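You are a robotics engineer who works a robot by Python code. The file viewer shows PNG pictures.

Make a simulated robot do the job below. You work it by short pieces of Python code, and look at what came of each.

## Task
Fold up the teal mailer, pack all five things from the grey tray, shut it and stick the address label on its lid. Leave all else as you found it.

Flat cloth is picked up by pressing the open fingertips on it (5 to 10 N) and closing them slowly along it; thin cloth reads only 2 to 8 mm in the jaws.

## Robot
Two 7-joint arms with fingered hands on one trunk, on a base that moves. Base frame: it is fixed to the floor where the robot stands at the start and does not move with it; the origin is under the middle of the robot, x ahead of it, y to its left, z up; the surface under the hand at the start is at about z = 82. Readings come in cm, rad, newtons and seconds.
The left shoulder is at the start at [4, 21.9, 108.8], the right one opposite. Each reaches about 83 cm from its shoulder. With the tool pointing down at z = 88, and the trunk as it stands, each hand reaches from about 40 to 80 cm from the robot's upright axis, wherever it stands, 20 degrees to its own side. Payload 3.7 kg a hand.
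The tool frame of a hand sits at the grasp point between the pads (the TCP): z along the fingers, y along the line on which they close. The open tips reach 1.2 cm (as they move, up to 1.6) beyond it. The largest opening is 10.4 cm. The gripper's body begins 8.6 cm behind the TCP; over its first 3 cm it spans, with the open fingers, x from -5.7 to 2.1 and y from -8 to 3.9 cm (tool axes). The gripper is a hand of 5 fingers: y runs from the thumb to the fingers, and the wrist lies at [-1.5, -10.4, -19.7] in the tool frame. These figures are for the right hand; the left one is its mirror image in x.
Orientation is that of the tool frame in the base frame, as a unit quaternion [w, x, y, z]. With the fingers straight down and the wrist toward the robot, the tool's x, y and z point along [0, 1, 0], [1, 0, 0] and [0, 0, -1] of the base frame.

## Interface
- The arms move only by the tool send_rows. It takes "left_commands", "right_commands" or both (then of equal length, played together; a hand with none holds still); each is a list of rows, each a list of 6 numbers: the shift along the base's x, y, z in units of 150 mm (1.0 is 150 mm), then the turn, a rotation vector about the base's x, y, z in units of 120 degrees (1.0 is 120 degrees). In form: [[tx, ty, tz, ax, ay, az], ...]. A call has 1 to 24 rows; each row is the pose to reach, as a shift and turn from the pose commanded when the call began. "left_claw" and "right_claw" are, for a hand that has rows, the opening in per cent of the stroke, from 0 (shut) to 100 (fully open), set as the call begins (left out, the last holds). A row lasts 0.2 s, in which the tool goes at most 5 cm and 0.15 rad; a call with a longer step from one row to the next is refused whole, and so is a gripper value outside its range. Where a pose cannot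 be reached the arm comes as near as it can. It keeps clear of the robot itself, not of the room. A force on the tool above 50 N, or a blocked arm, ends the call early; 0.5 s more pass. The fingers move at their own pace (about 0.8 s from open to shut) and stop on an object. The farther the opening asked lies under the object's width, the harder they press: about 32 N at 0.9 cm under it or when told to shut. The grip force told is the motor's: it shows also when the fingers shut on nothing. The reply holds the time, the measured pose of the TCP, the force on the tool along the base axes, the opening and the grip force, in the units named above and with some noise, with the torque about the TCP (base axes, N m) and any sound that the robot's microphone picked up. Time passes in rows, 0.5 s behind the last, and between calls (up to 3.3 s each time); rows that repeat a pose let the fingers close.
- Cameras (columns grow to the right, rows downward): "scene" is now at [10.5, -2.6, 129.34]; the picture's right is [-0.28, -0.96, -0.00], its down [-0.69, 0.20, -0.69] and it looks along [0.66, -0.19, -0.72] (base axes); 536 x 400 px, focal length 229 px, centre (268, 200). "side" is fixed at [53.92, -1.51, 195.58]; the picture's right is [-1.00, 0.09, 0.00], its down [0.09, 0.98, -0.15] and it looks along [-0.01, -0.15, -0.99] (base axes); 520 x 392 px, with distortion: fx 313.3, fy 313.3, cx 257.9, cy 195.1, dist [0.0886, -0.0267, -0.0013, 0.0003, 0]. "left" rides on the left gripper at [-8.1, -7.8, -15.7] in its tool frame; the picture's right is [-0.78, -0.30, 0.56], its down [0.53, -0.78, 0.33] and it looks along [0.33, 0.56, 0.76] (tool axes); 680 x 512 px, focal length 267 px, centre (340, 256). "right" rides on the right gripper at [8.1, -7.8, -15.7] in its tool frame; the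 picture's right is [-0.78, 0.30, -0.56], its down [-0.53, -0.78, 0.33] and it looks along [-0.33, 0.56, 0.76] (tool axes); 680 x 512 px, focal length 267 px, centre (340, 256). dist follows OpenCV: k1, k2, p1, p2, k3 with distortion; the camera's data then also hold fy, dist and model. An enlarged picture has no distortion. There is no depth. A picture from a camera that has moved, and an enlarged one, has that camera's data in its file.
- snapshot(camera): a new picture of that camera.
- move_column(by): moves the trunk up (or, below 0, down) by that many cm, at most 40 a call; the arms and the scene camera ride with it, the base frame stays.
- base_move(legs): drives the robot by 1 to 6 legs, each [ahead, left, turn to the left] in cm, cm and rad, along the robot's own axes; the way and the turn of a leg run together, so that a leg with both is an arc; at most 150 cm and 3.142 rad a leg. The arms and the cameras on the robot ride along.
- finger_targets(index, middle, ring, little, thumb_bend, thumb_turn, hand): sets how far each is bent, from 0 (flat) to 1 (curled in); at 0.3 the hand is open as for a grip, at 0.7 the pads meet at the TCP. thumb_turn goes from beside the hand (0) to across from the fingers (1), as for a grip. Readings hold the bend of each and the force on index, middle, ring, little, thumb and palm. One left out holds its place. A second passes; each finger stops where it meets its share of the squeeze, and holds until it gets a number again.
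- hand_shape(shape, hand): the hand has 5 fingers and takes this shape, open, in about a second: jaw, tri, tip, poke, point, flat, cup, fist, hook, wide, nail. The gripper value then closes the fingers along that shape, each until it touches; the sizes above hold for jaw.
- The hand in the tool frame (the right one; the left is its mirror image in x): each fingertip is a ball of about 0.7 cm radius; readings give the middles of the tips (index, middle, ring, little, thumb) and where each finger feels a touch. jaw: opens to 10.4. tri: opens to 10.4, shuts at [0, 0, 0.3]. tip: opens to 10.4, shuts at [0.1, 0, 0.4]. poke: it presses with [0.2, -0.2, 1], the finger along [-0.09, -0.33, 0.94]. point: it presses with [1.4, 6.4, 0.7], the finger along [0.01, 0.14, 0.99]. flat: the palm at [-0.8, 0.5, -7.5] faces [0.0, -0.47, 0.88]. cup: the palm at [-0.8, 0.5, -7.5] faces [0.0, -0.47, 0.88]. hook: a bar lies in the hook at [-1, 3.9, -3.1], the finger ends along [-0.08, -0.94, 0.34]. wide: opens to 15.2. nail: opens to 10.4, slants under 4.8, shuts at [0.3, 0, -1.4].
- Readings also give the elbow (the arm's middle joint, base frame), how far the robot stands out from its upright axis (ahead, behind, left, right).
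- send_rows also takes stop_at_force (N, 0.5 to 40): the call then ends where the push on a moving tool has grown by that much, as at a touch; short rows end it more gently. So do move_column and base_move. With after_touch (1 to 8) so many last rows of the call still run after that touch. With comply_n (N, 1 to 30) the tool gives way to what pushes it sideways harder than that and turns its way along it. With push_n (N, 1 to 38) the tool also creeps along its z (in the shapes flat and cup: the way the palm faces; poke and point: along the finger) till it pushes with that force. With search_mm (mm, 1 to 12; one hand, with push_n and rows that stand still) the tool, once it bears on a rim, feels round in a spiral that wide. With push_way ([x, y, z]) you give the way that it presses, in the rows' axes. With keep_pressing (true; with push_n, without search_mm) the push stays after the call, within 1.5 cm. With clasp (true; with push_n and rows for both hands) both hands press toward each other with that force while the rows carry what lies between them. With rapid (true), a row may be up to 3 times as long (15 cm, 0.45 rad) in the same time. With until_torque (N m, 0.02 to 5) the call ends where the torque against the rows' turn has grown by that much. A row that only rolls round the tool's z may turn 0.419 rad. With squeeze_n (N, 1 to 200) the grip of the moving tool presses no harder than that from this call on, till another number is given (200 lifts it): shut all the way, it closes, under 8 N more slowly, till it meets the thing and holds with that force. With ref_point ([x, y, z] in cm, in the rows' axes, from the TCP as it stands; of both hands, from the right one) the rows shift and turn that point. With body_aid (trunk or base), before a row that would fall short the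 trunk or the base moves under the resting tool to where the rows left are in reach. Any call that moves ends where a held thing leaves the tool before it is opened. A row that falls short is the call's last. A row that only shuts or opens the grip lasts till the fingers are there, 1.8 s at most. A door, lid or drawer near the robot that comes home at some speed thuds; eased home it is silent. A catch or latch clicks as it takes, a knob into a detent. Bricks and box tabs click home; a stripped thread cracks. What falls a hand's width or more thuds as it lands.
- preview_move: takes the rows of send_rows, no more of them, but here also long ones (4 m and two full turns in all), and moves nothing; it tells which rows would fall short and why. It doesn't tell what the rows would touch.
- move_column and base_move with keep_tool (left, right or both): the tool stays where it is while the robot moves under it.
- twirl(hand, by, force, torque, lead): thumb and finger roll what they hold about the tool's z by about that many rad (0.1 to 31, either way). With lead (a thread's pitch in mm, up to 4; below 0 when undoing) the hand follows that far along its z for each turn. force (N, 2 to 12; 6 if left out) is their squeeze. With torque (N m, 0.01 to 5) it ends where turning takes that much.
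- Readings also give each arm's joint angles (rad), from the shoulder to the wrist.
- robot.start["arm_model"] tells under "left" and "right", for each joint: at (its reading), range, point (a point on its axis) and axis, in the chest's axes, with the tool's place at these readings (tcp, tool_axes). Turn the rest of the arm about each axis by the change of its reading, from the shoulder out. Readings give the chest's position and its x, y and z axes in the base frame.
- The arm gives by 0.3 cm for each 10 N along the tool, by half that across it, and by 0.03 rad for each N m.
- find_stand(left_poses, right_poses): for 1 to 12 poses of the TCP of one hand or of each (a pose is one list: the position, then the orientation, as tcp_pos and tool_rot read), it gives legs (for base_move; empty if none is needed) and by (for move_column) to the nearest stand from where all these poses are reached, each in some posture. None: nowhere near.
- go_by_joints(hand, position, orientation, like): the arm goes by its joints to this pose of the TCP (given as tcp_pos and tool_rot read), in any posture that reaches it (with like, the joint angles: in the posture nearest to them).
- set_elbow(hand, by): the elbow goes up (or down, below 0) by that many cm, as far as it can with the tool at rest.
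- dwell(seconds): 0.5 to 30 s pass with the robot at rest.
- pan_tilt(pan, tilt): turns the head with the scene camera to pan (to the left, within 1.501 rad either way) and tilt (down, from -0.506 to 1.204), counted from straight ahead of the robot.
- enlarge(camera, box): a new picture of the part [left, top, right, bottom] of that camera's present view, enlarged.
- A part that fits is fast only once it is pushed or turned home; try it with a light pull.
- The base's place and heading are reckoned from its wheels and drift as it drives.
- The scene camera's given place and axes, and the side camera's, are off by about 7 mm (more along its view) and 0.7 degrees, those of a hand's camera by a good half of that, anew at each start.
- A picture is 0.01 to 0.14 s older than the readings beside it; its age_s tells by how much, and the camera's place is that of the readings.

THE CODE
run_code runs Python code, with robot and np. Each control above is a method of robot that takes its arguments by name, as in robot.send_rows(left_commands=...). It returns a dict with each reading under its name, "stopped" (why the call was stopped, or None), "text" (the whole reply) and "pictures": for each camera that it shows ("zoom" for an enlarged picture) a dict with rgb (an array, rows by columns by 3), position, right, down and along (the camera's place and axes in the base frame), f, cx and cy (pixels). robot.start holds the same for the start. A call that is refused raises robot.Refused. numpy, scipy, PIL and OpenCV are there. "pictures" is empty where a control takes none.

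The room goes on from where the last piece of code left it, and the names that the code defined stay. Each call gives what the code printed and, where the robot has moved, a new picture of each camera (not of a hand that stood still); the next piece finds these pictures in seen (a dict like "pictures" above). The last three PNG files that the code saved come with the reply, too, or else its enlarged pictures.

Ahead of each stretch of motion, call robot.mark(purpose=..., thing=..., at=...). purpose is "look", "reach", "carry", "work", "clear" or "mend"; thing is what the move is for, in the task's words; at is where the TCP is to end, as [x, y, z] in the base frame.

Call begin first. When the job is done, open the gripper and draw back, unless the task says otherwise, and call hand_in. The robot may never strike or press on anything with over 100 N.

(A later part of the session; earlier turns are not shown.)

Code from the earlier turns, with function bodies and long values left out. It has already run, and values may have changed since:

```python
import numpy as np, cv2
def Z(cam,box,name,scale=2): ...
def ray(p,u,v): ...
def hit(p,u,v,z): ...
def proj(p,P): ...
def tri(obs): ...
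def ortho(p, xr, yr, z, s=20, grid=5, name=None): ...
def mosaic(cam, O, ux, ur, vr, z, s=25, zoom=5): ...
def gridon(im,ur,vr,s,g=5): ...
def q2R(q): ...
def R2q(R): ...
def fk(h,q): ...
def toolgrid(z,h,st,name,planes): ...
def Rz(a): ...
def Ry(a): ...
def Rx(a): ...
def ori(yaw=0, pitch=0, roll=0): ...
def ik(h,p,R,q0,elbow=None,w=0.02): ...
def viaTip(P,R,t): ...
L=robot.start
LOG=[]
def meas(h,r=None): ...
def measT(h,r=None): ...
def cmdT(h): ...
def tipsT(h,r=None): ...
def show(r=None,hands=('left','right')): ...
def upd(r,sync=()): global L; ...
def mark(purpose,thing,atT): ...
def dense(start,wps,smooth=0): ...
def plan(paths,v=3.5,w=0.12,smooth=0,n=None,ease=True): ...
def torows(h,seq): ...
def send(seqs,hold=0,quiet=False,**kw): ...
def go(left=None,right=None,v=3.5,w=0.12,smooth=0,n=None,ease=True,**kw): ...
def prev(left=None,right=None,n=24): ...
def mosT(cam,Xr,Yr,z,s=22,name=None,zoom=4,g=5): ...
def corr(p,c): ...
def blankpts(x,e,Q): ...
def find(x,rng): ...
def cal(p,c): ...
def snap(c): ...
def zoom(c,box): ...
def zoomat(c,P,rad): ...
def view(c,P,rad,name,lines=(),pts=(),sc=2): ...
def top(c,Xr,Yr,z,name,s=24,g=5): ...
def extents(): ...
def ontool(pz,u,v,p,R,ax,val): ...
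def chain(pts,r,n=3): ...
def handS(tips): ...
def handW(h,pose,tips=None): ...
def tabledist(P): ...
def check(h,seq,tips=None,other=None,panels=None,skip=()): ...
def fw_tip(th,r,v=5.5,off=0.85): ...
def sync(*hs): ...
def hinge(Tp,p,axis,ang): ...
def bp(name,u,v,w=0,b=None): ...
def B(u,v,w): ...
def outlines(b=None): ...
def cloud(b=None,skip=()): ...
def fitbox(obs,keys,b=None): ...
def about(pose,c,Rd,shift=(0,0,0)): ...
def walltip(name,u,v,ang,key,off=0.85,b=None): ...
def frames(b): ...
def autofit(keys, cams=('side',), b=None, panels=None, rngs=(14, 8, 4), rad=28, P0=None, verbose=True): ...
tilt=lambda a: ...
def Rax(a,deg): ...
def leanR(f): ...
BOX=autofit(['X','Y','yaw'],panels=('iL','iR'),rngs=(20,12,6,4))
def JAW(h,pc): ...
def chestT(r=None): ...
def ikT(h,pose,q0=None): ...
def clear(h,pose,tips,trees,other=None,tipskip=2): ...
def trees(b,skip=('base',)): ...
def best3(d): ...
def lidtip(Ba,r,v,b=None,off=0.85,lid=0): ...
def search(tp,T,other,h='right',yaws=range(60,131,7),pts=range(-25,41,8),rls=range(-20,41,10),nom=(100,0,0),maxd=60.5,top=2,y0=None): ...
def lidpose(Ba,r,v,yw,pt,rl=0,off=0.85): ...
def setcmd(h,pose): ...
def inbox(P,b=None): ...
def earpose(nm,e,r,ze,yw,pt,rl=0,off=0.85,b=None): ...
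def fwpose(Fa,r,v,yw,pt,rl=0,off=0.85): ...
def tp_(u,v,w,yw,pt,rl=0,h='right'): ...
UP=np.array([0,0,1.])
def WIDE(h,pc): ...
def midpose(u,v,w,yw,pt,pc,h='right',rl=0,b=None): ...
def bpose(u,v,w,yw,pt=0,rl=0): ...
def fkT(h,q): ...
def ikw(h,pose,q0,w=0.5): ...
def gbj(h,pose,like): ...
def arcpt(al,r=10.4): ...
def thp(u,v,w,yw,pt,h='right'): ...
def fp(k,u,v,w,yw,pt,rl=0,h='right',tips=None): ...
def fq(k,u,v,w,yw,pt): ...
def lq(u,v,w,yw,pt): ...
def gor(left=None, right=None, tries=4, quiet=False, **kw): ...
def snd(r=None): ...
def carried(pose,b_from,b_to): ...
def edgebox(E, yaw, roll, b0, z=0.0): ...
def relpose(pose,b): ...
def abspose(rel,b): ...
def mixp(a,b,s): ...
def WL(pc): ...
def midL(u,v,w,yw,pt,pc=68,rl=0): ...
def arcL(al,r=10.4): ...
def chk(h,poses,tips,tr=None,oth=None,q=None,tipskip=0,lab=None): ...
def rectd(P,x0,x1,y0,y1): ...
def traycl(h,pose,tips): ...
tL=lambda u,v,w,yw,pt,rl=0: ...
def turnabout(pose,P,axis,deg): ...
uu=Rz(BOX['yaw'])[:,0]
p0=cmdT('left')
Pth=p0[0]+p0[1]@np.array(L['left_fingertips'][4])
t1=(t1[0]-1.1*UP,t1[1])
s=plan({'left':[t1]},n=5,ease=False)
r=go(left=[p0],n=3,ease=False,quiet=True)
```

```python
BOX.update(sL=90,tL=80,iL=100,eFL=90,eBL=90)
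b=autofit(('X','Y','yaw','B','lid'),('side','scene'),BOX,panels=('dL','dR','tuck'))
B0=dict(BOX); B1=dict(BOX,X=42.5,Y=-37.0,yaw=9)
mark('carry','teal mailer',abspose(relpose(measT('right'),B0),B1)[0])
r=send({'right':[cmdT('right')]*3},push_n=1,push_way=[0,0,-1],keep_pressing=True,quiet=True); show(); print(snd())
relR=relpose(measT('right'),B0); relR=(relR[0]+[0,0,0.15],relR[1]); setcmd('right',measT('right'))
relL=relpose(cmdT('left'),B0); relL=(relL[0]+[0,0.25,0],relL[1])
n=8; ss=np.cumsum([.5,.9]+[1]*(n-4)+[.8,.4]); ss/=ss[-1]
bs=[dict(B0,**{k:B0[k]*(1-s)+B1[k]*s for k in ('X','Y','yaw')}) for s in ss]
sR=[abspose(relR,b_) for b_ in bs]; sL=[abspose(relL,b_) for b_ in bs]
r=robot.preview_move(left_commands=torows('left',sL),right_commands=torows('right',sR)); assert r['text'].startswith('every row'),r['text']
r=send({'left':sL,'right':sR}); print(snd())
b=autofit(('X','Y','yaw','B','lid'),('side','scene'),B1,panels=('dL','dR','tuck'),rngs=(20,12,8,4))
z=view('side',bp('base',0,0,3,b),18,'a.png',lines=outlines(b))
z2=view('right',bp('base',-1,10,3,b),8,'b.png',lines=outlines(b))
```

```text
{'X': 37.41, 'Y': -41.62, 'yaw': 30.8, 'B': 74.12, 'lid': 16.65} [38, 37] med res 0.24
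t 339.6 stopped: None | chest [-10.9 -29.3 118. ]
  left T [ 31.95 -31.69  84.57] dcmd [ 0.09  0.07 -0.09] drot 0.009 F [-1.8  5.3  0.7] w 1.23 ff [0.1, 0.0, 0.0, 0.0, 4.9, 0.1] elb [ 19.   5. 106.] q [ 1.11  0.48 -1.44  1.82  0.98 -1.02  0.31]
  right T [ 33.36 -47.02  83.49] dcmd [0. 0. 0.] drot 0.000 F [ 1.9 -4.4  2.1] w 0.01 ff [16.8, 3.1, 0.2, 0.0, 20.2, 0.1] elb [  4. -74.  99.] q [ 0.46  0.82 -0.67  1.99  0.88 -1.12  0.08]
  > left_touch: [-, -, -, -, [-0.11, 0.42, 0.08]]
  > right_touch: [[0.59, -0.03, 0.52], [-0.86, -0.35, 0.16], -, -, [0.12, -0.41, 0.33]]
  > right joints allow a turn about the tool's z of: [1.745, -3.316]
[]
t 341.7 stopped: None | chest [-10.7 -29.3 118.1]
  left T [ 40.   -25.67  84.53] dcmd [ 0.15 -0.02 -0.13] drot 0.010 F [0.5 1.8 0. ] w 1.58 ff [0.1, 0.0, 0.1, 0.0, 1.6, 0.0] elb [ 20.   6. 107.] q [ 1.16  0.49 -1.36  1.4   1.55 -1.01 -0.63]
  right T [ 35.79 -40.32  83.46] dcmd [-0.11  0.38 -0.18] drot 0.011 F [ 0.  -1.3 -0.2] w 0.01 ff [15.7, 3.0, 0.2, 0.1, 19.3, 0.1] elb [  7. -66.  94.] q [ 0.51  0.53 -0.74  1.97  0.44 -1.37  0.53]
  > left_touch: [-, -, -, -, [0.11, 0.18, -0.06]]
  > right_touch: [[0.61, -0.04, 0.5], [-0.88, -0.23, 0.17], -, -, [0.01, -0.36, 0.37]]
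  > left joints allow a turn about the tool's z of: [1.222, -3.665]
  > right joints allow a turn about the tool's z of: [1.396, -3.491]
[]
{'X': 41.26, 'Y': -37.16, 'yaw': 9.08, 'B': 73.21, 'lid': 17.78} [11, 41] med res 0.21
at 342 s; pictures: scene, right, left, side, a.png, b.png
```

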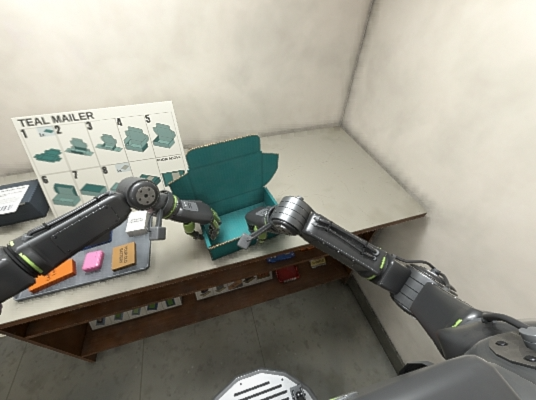

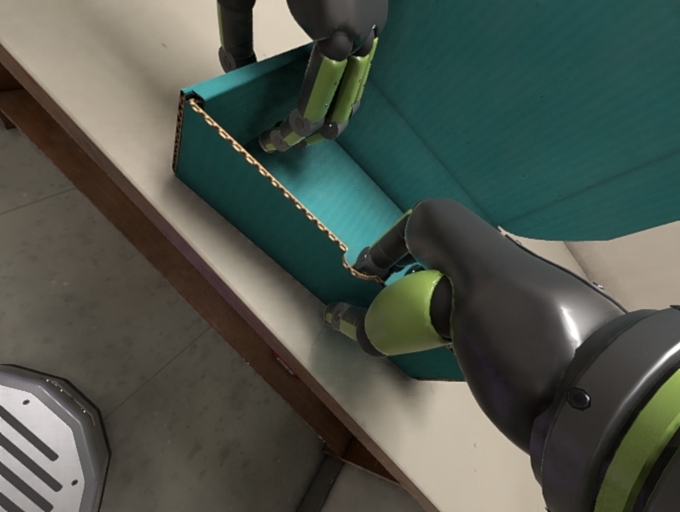

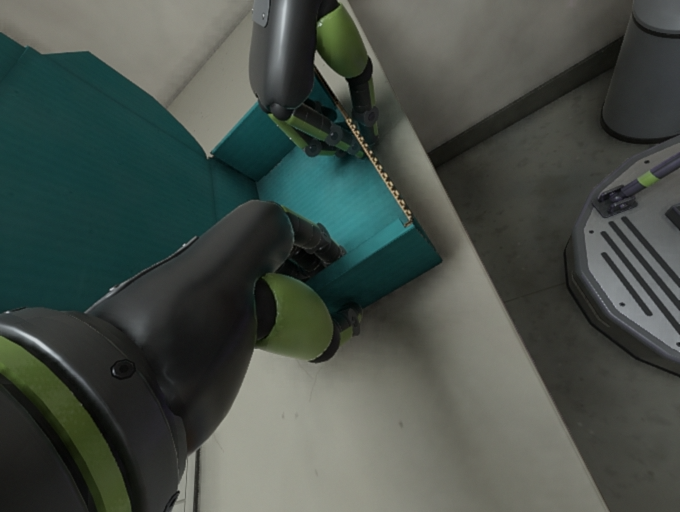

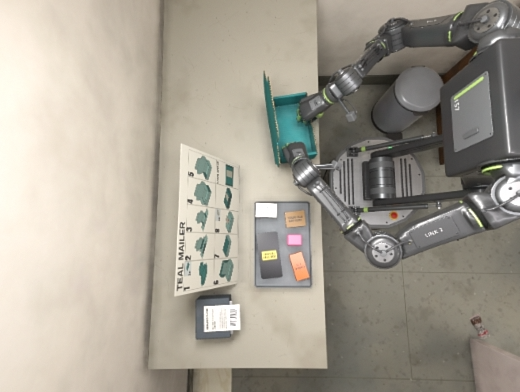

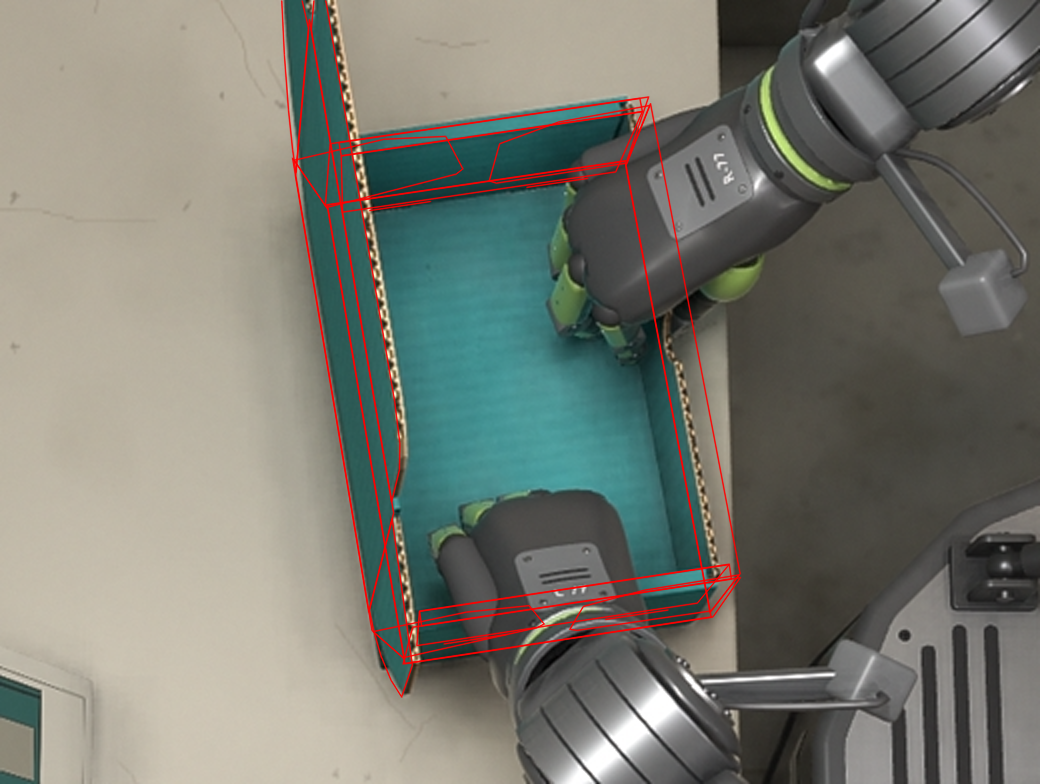

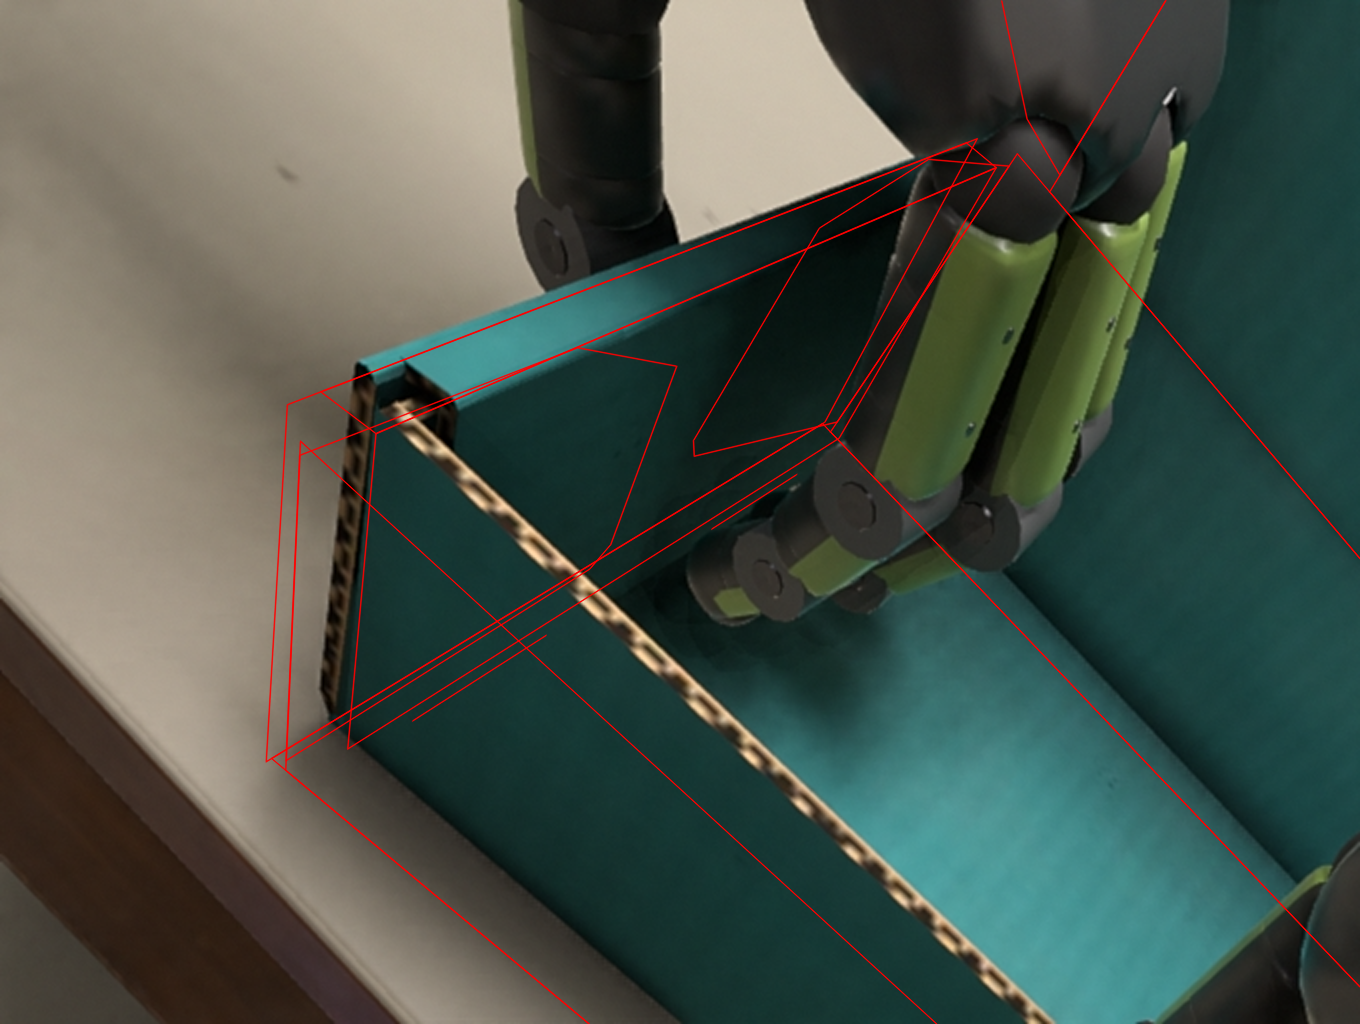

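```python
b=dict(B1,B=85,lid=5,F=89,sL=89)
b=fitbox([(z2,362,372,'sL',-7.1,17.72),(z2,328,708,'sL',-7.1,11.28),(z2,392,404,'F',-13.41,11.05),(z,627,101,'sR',-7.1,-17.72),(z,718,573,'F',-13.41,11.05),(z,716,589,'sL',-7.1,17.72)],('X','Y','yaw','F'),b)
b=autofit(('B','lid'),('side','scene'),b,panels=('dL','dR','tuck'),rngs=(12,8,4)); BOX.update(b)
print([inbox(t).round(2).tolist() for t in tipsT('left')]); print([inbox(t).round(2).tolist() for t in tipsT('right')])
z2=view('right',bp('base',-1,10,3),8,'b.png',lines=outlines())
OLn=handW('left',measT('left')); tr=trees(BOX); JR=JAW('right',88)
pr,Rr=measT('right')
pathR=[(pr+2.5*UP,Rr),bpose(-7.6,-2,8.4,10,2),fp(1,-5.0,4,9.4,8,5,0,'right',JR),fp(1,-4.9,10.0,9.0,4,8,0,'right',JR),fp(1,-4.9,10.8,7.9,4,8,0,'right',JR)]
sR=plan({'right':pathR},v=3.2,smooth=1)['right']; chk('right',sR,JR,tr,OLn)
```

```text
{'X': 42.15, 'Y': -37.01, 'yaw': 8.71, 'F': 89.14} res [0.14 0.17 0.12 0.02 0.21 0.2 ]
{'B': 79.28, 'lid': 12.98} [16, 43] med res 0.43
[[-1.01, 9.11, 1.83], [0.79, 9.06, 1.82], [2.41, 8.74, 2.2], [3.82, 7.9, 3.29], [-0.37, 12.04, 2.33]]
[[-6.49, -1.62, 0.78], [-6.5, -3.28, 1.1], [-6.29, -5.08, 1.33], [-5.84, -6.42, 2.5], [-7.65, -2.19, 0.96]]
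0 [ 35.8 -40.4  85.3] table 2.0, F 3.6, tR 3.8 oth 6.6 ik 0.00 mg 0.52 [ 0.8  0.7 -1.1  2.   0.6 -1.3  0.8] elb [ 12. -71. 102.] wr [ 26. -45. 105.]
1 [ 35.4 -40.2  88.3] F 4.1, tR 4.6, iR 4.6 oth 6.4 ik 0.00 mg 0.45 [ 1.1  0.8 -1.4  2.1  0.7 -1.2  1. ] elb [ 14. -72. 108.] wr [ 26. -45. 108.]
2 [ 34.4 -39.3  90.7] F 4.1, other 5.9, tR 6.7 oth 5.9 ik 0.00 mg 0.38 [ 1.2  0.8 -1.4  2.1  0.7 -1.2  1.1] elb [ 15. -72. 110.] wr [ 24. -44. 110.]
3 [ 32.8 -36.7  91.1] F 3.4, other 3.8, tL 7.3 oth 3.8 ik 0.00 mg 0.33 [ 1.3  0.7 -1.5  2.2  0.6 -1.3  1.2] elb [ 17. -71. 110.] wr [ 22. -42. 110.]
4 [ 31.3 -34.1  91.5] other 2.4, F 3.1, tL 4.9 oth 2.4 ik 0.00 mg 0.29 [ 1.3  0.6 -1.6  2.2  0.6 -1.4  1.4] elb [ 19. -68. 111.] wr [ 20. -39. 110.]
5 [ 30.8 -31.1  91.2] other 1.5, tL 2.7, iL 2.7 oth 1.5 ik 0.00 mg 0.32 [ 1.4  0.5 -1.7  2.2  0.5 -1.4  1.5] elb [ 21. -65. 112.] wr [ 19. -36. 110.]
6 [ 30.4 -28.1  90.7] other 1.0, tL 1.7, iL 1.7 oth 1.0 ik 0.00 mg 0.36 [ 1.4  0.4 -1.7  2.2  0.5 -1.5  1.7] elb [ 23. -61. 113.] wr [ 18. -32. 109.]
7 [ 30.3 -27.2  89.8] tL 0.6, iL 0.6, sL 0.8 oth 1.1 ik 0.00 mg 0.39 [ 1.4  0.3 -1.8  2.1  0.5 -1.5  1.7] elb [ 23. -60. 112.] wr [ 18. -32. 108.]
at 342 s; pictures: b.png
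```

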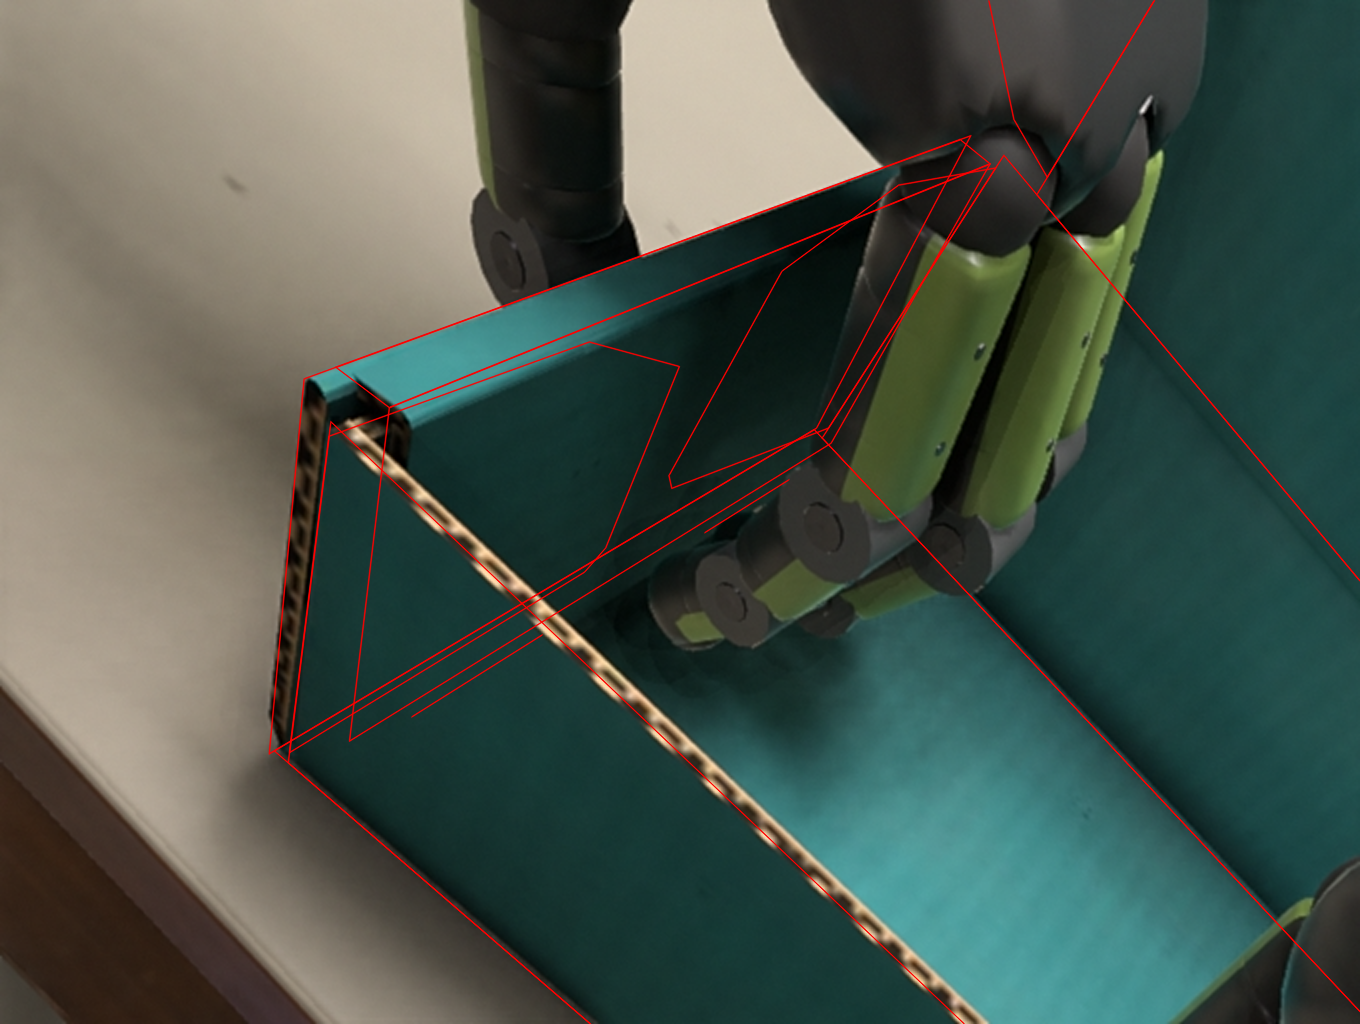

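```python
BOX.update(B=84,lid=8)
pathR[-1]=fp(1,-4.9,10.7,7.7,4,8,0,'right',JR); pathR[-2]=fp(1,-4.9,10.0,8.9,4,8,0,'right',JR)
mark('reach','teal mailer: top of the left side wall',pathR[-1][0])
r=gor(right=[(pr,Rr)]+pathR,v=3.0,smooth=1,right_claw=88,quiet=True); print(r['stopped'],snd(),inbox(tipsT('right')[1]).round(2),L['right_finger forces'],L['left_finger forces'])
z=view('scene',bp('base',-3,9,5),8,'a.png',lines=outlines())
z2=view('left',bp('base',-4,11,6),6,'b.png',lines=outlines())
z3=view('right',bp('base',-4,11,6),6,'c.png',lines=outlines())
```

```text
None [] [-5.28 11.17  7.4 ] [0.1, 0.1, 0.1, 0.1, 0.1, 0.1] [0.0, 0.0, 0.0, 0.0, 0.0, 0.0]
at 344 s; pictures: scene, right, side, a.png, b.png, c.png
```

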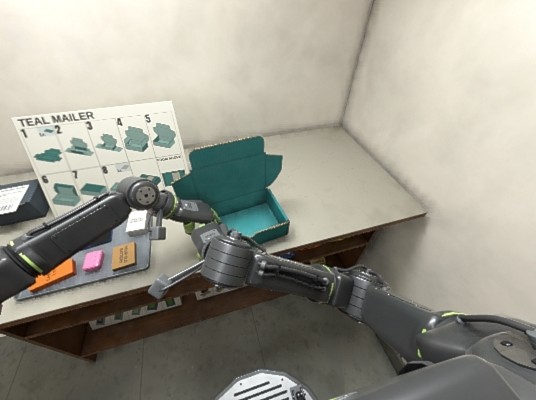

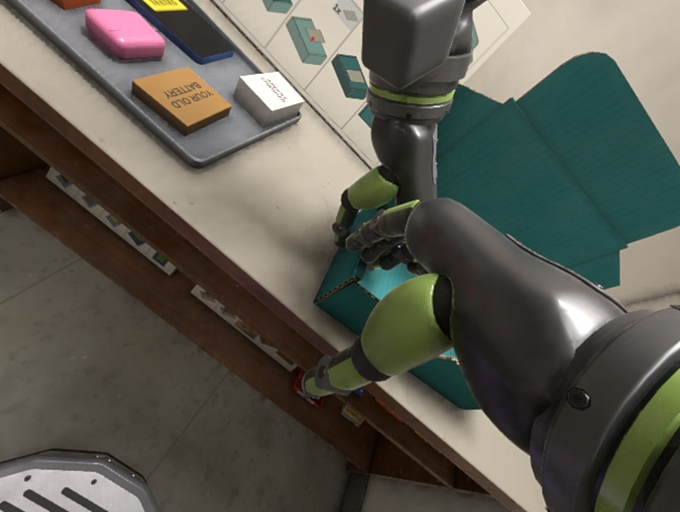

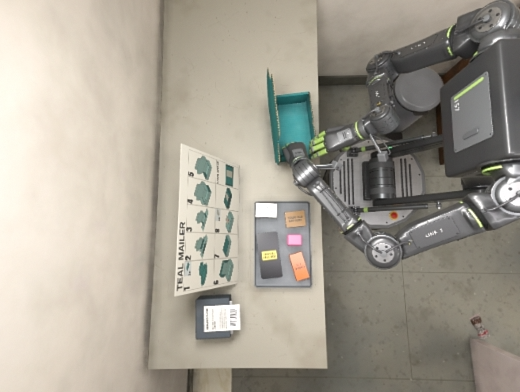

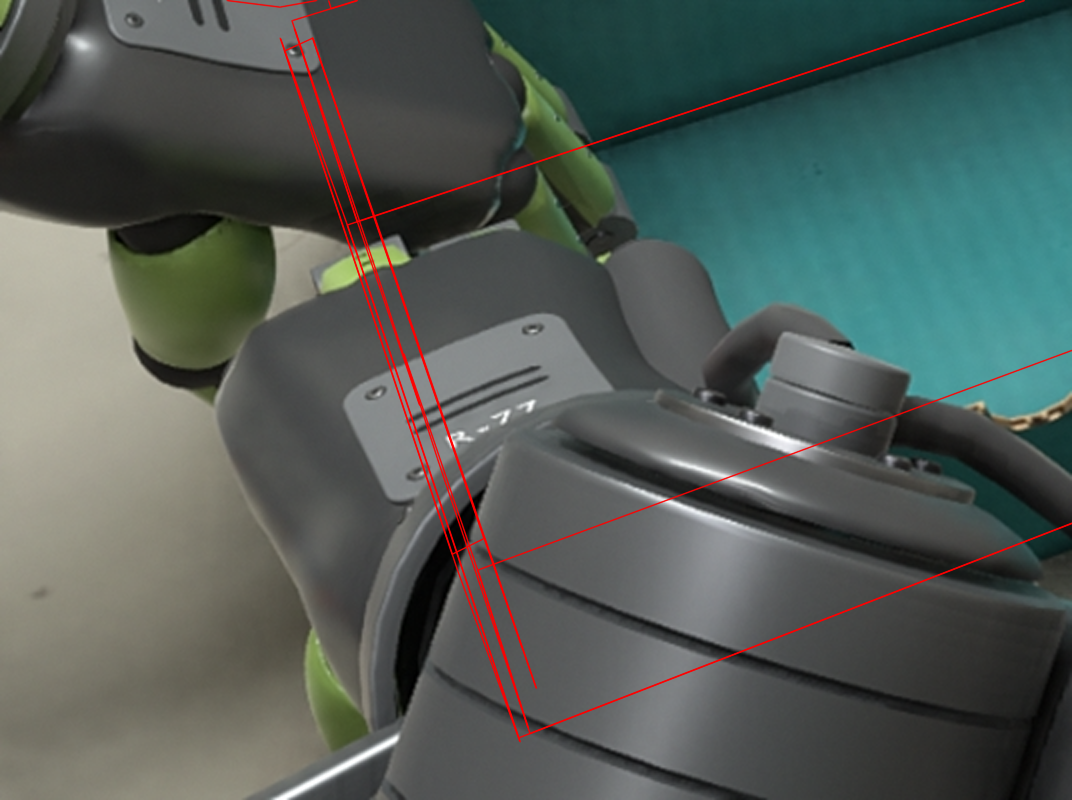

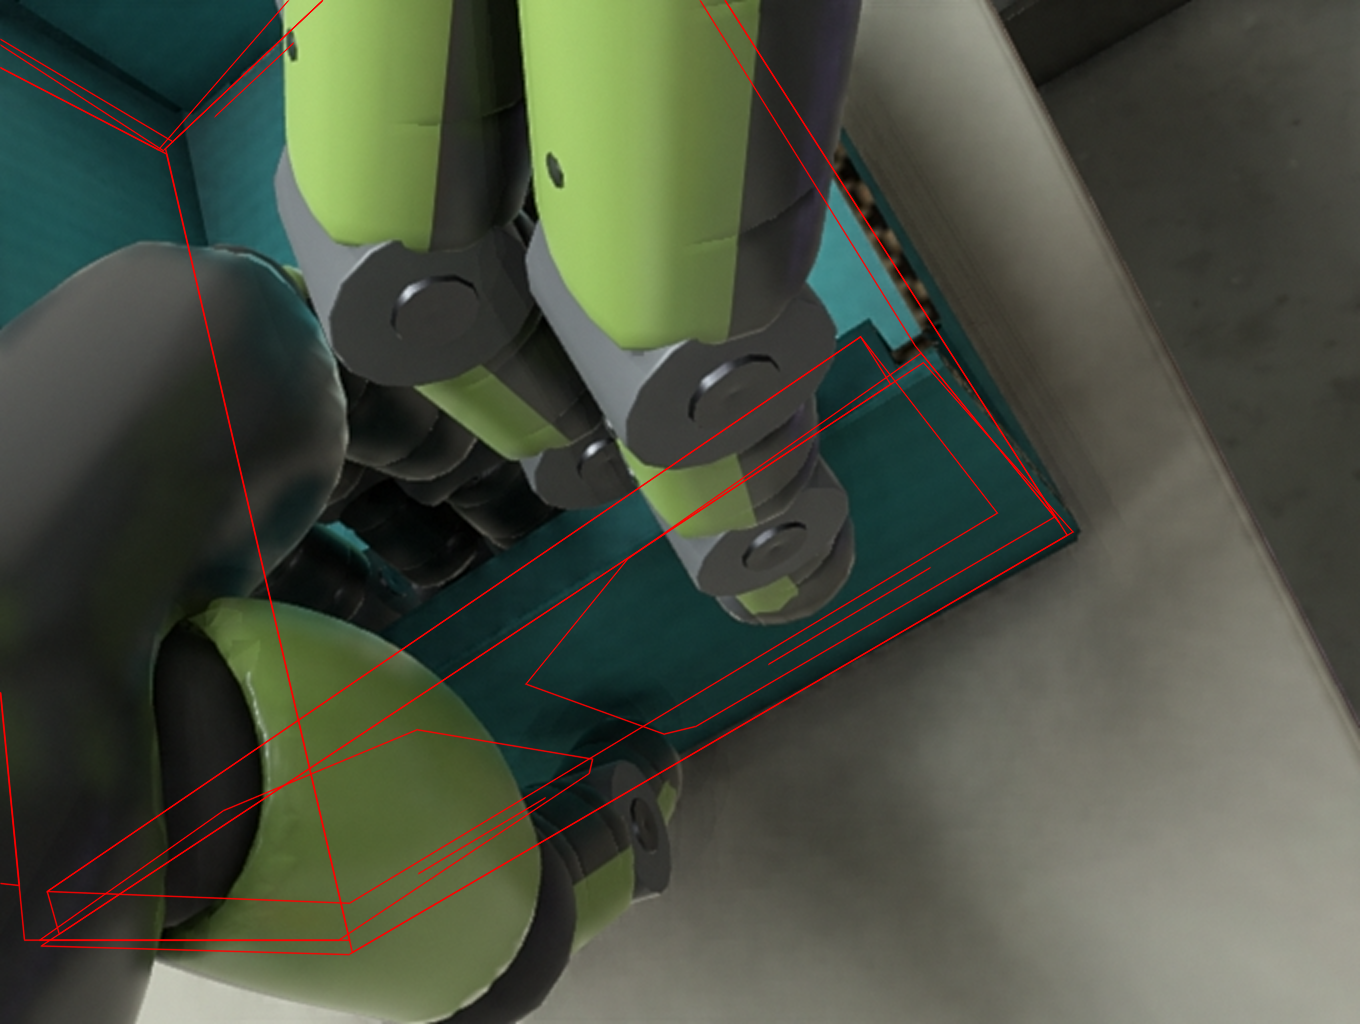

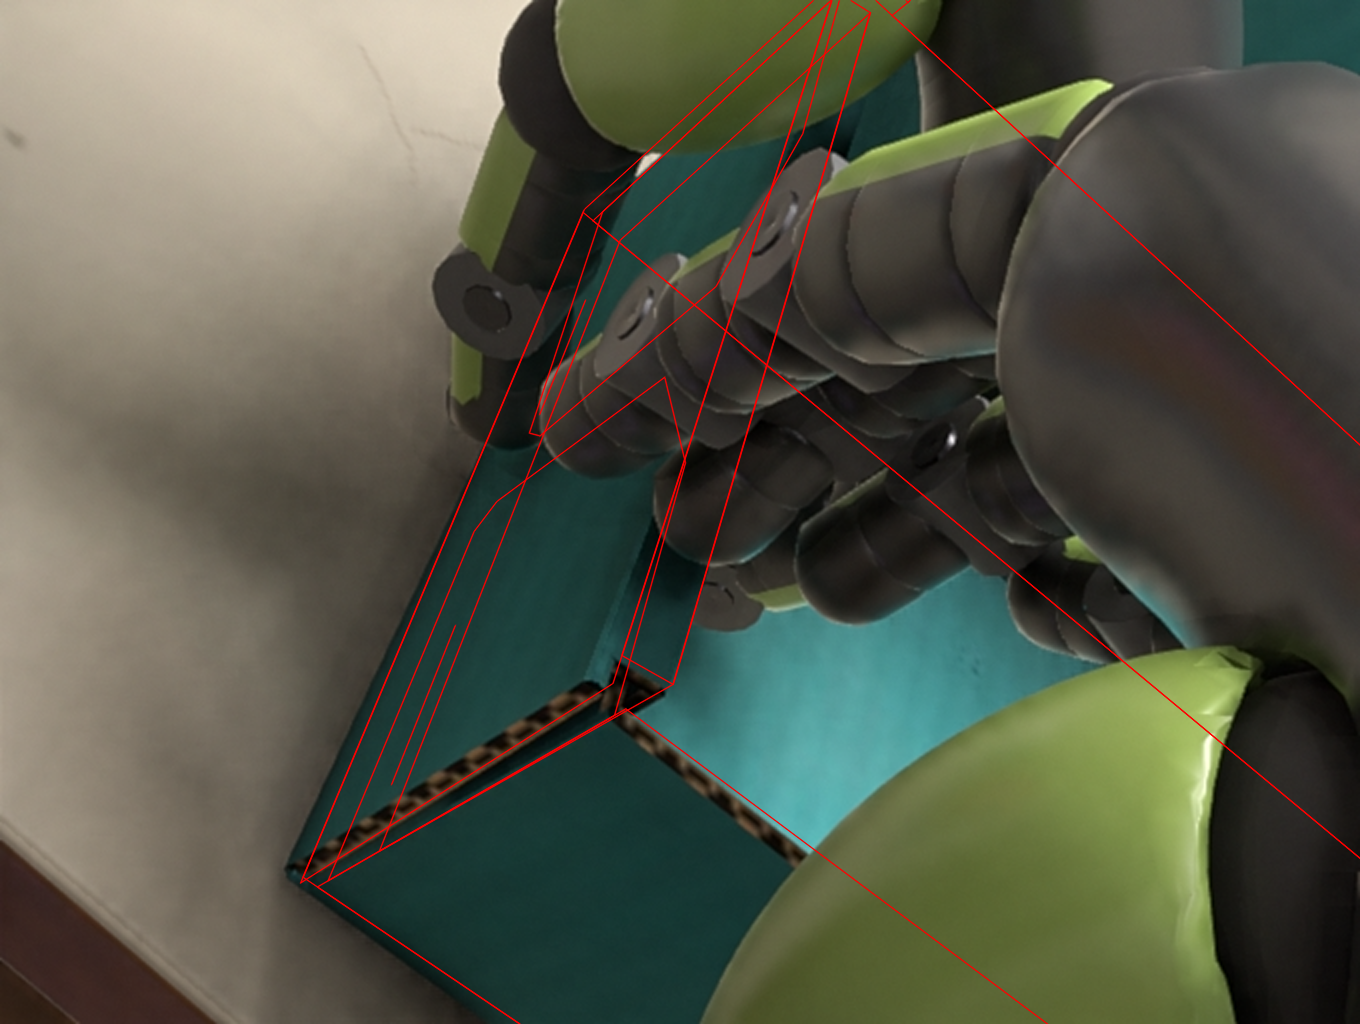

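```python
p,R=cmdT('right'); vv=Rz(BOX['yaw'])[:,1]; w2=(p-0.35*vv-0.2*UP+0.3*Rz(BOX['yaw'])[:,0],R)
mark('work','teal mailer: press the left inner wall down',w2[0])
r=send({'right':[w2]*6},push_n=22,push_way=[0,0,-1],keep_pressing=True); print(snd(),inbox(tipsT('right')[1]).round(2))
z2=view('left',bp('base',-4,11,6),6,'b.png')
z3=view('right',bp('base',-5,11,6),4,'c.png')
```

```text
t 345.7 stopped: None | chest [-11.3 -29.2 118.1]
  left T [ 39.69 -25.68  84.67] dcmd [-0.16 -0.03  0.01] drot 0.012 F [ 0.  -0.2  0.1] w 1.41 ff [0.0, 0.0, 0.0, 0.1, 0.1, 0.0] elb [ 20.   5. 107.] q [ 1.16  0.49 -1.36  1.4   1.55 -1.01 -0.64]
  right T [ 30.24 -27.15  88.76] dcmd [0. 0. 0.] drot 0.000 F [-8.6 -0.5 22. ] w 9.09 ff [0.0, 21.8, 0.0, 0.1, 0.0, 0.0] elb [ 10. -56.  92.] q [ 0.56  0.22 -1.04  2.12 -0.03 -1.65  0.88]
  > right_touch: [-, [-1.34, 5.22, 1.22], -, -, -]
  > right joints allow a turn about the tool's z of: [0.698, -3.316]
  > heard: click, click
['heard: click, click'] [-5.02 10.82  7.13]
at 346 s; pictures: scene, right, side, b.png, c.png
```

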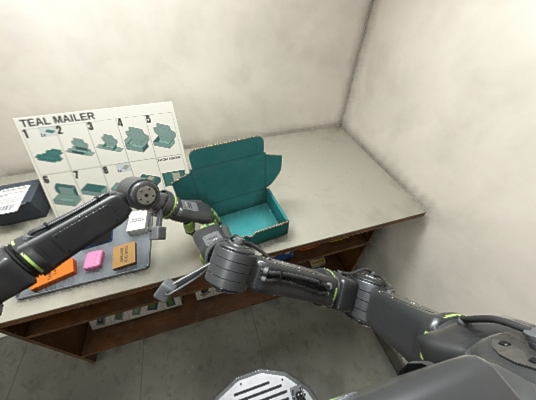

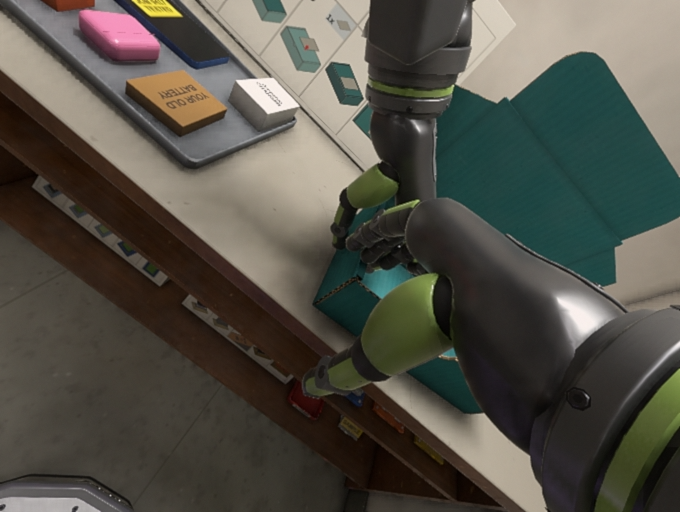

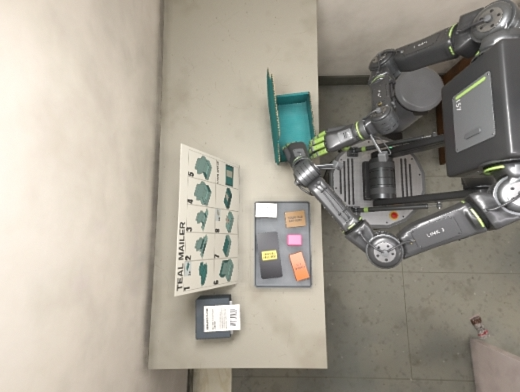

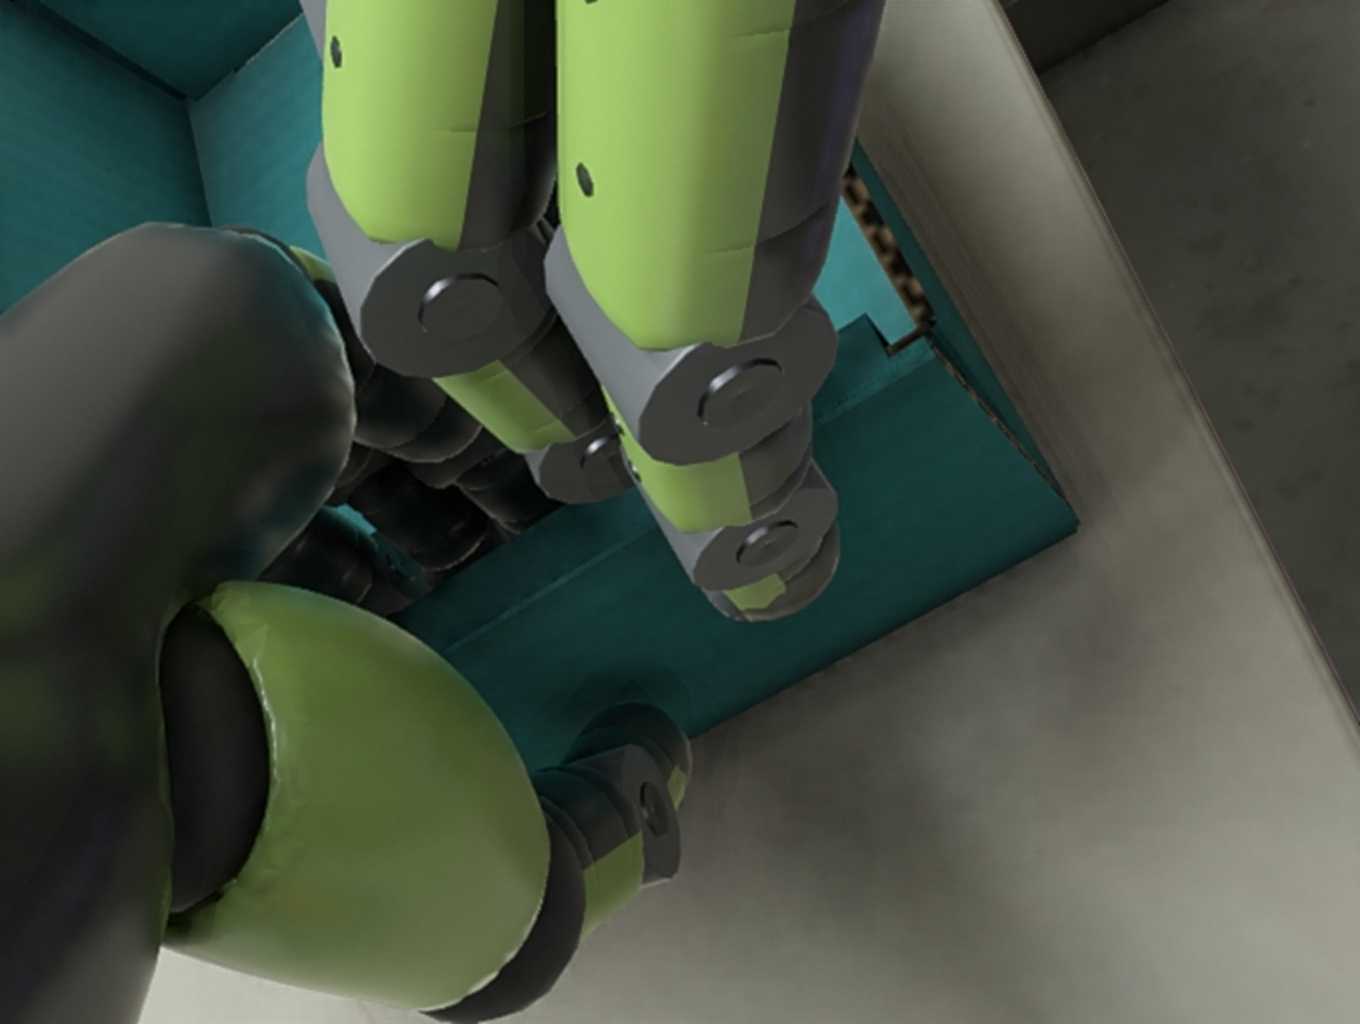

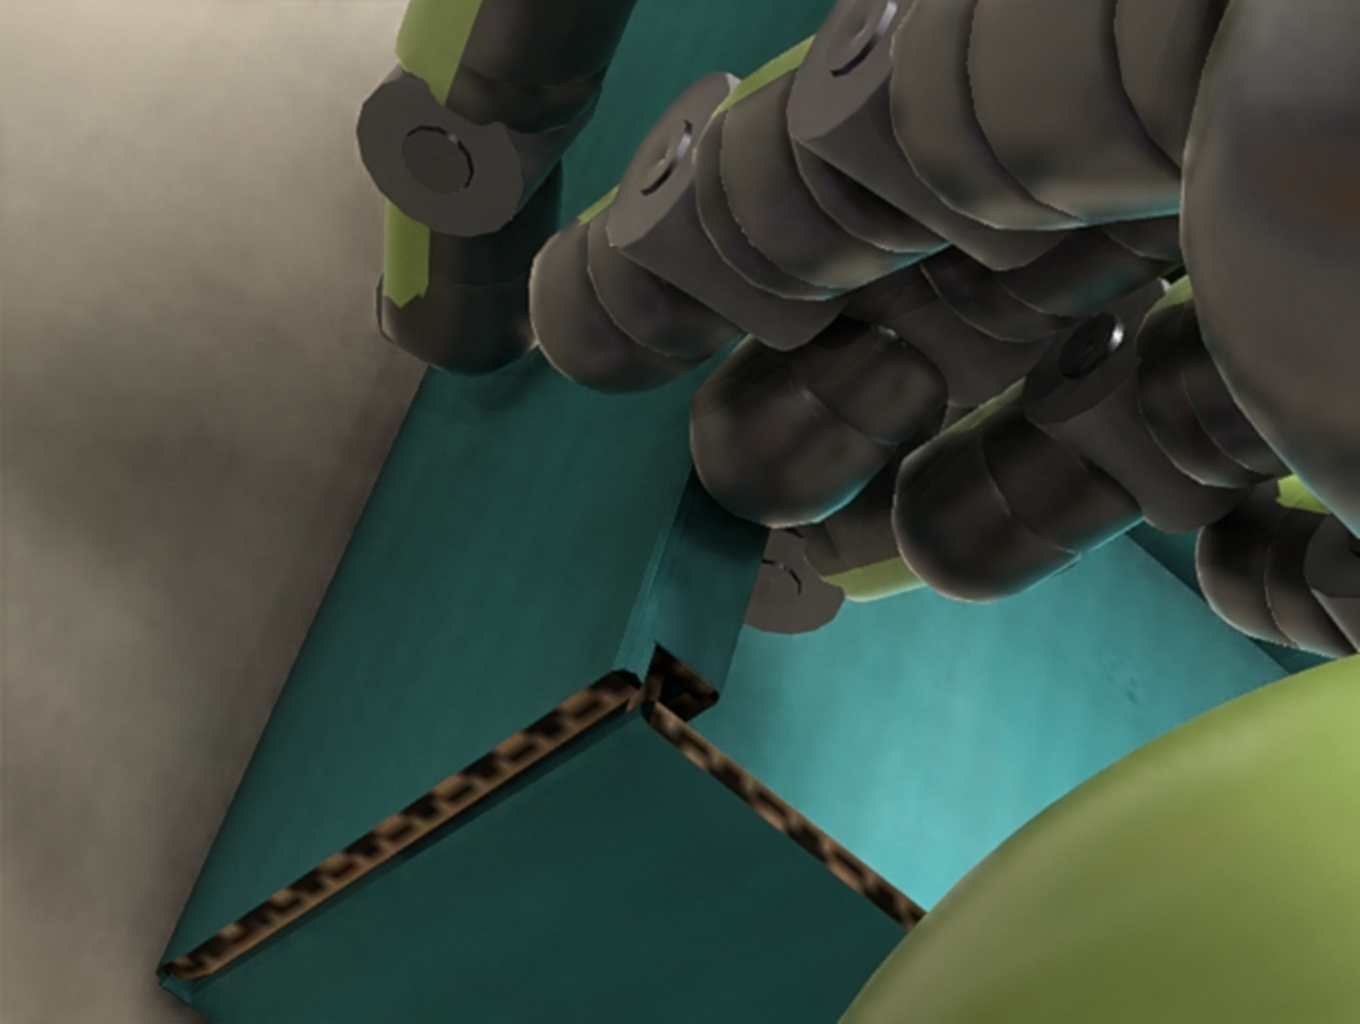

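```python
zt=view('side',[47,4,83.5],18,'a.png',sc=2)
zr=view('right',[45,-2,83.5],13,'b.png',sc=2)
```

```text
at 346 s; pictures: a.png, b.png
```

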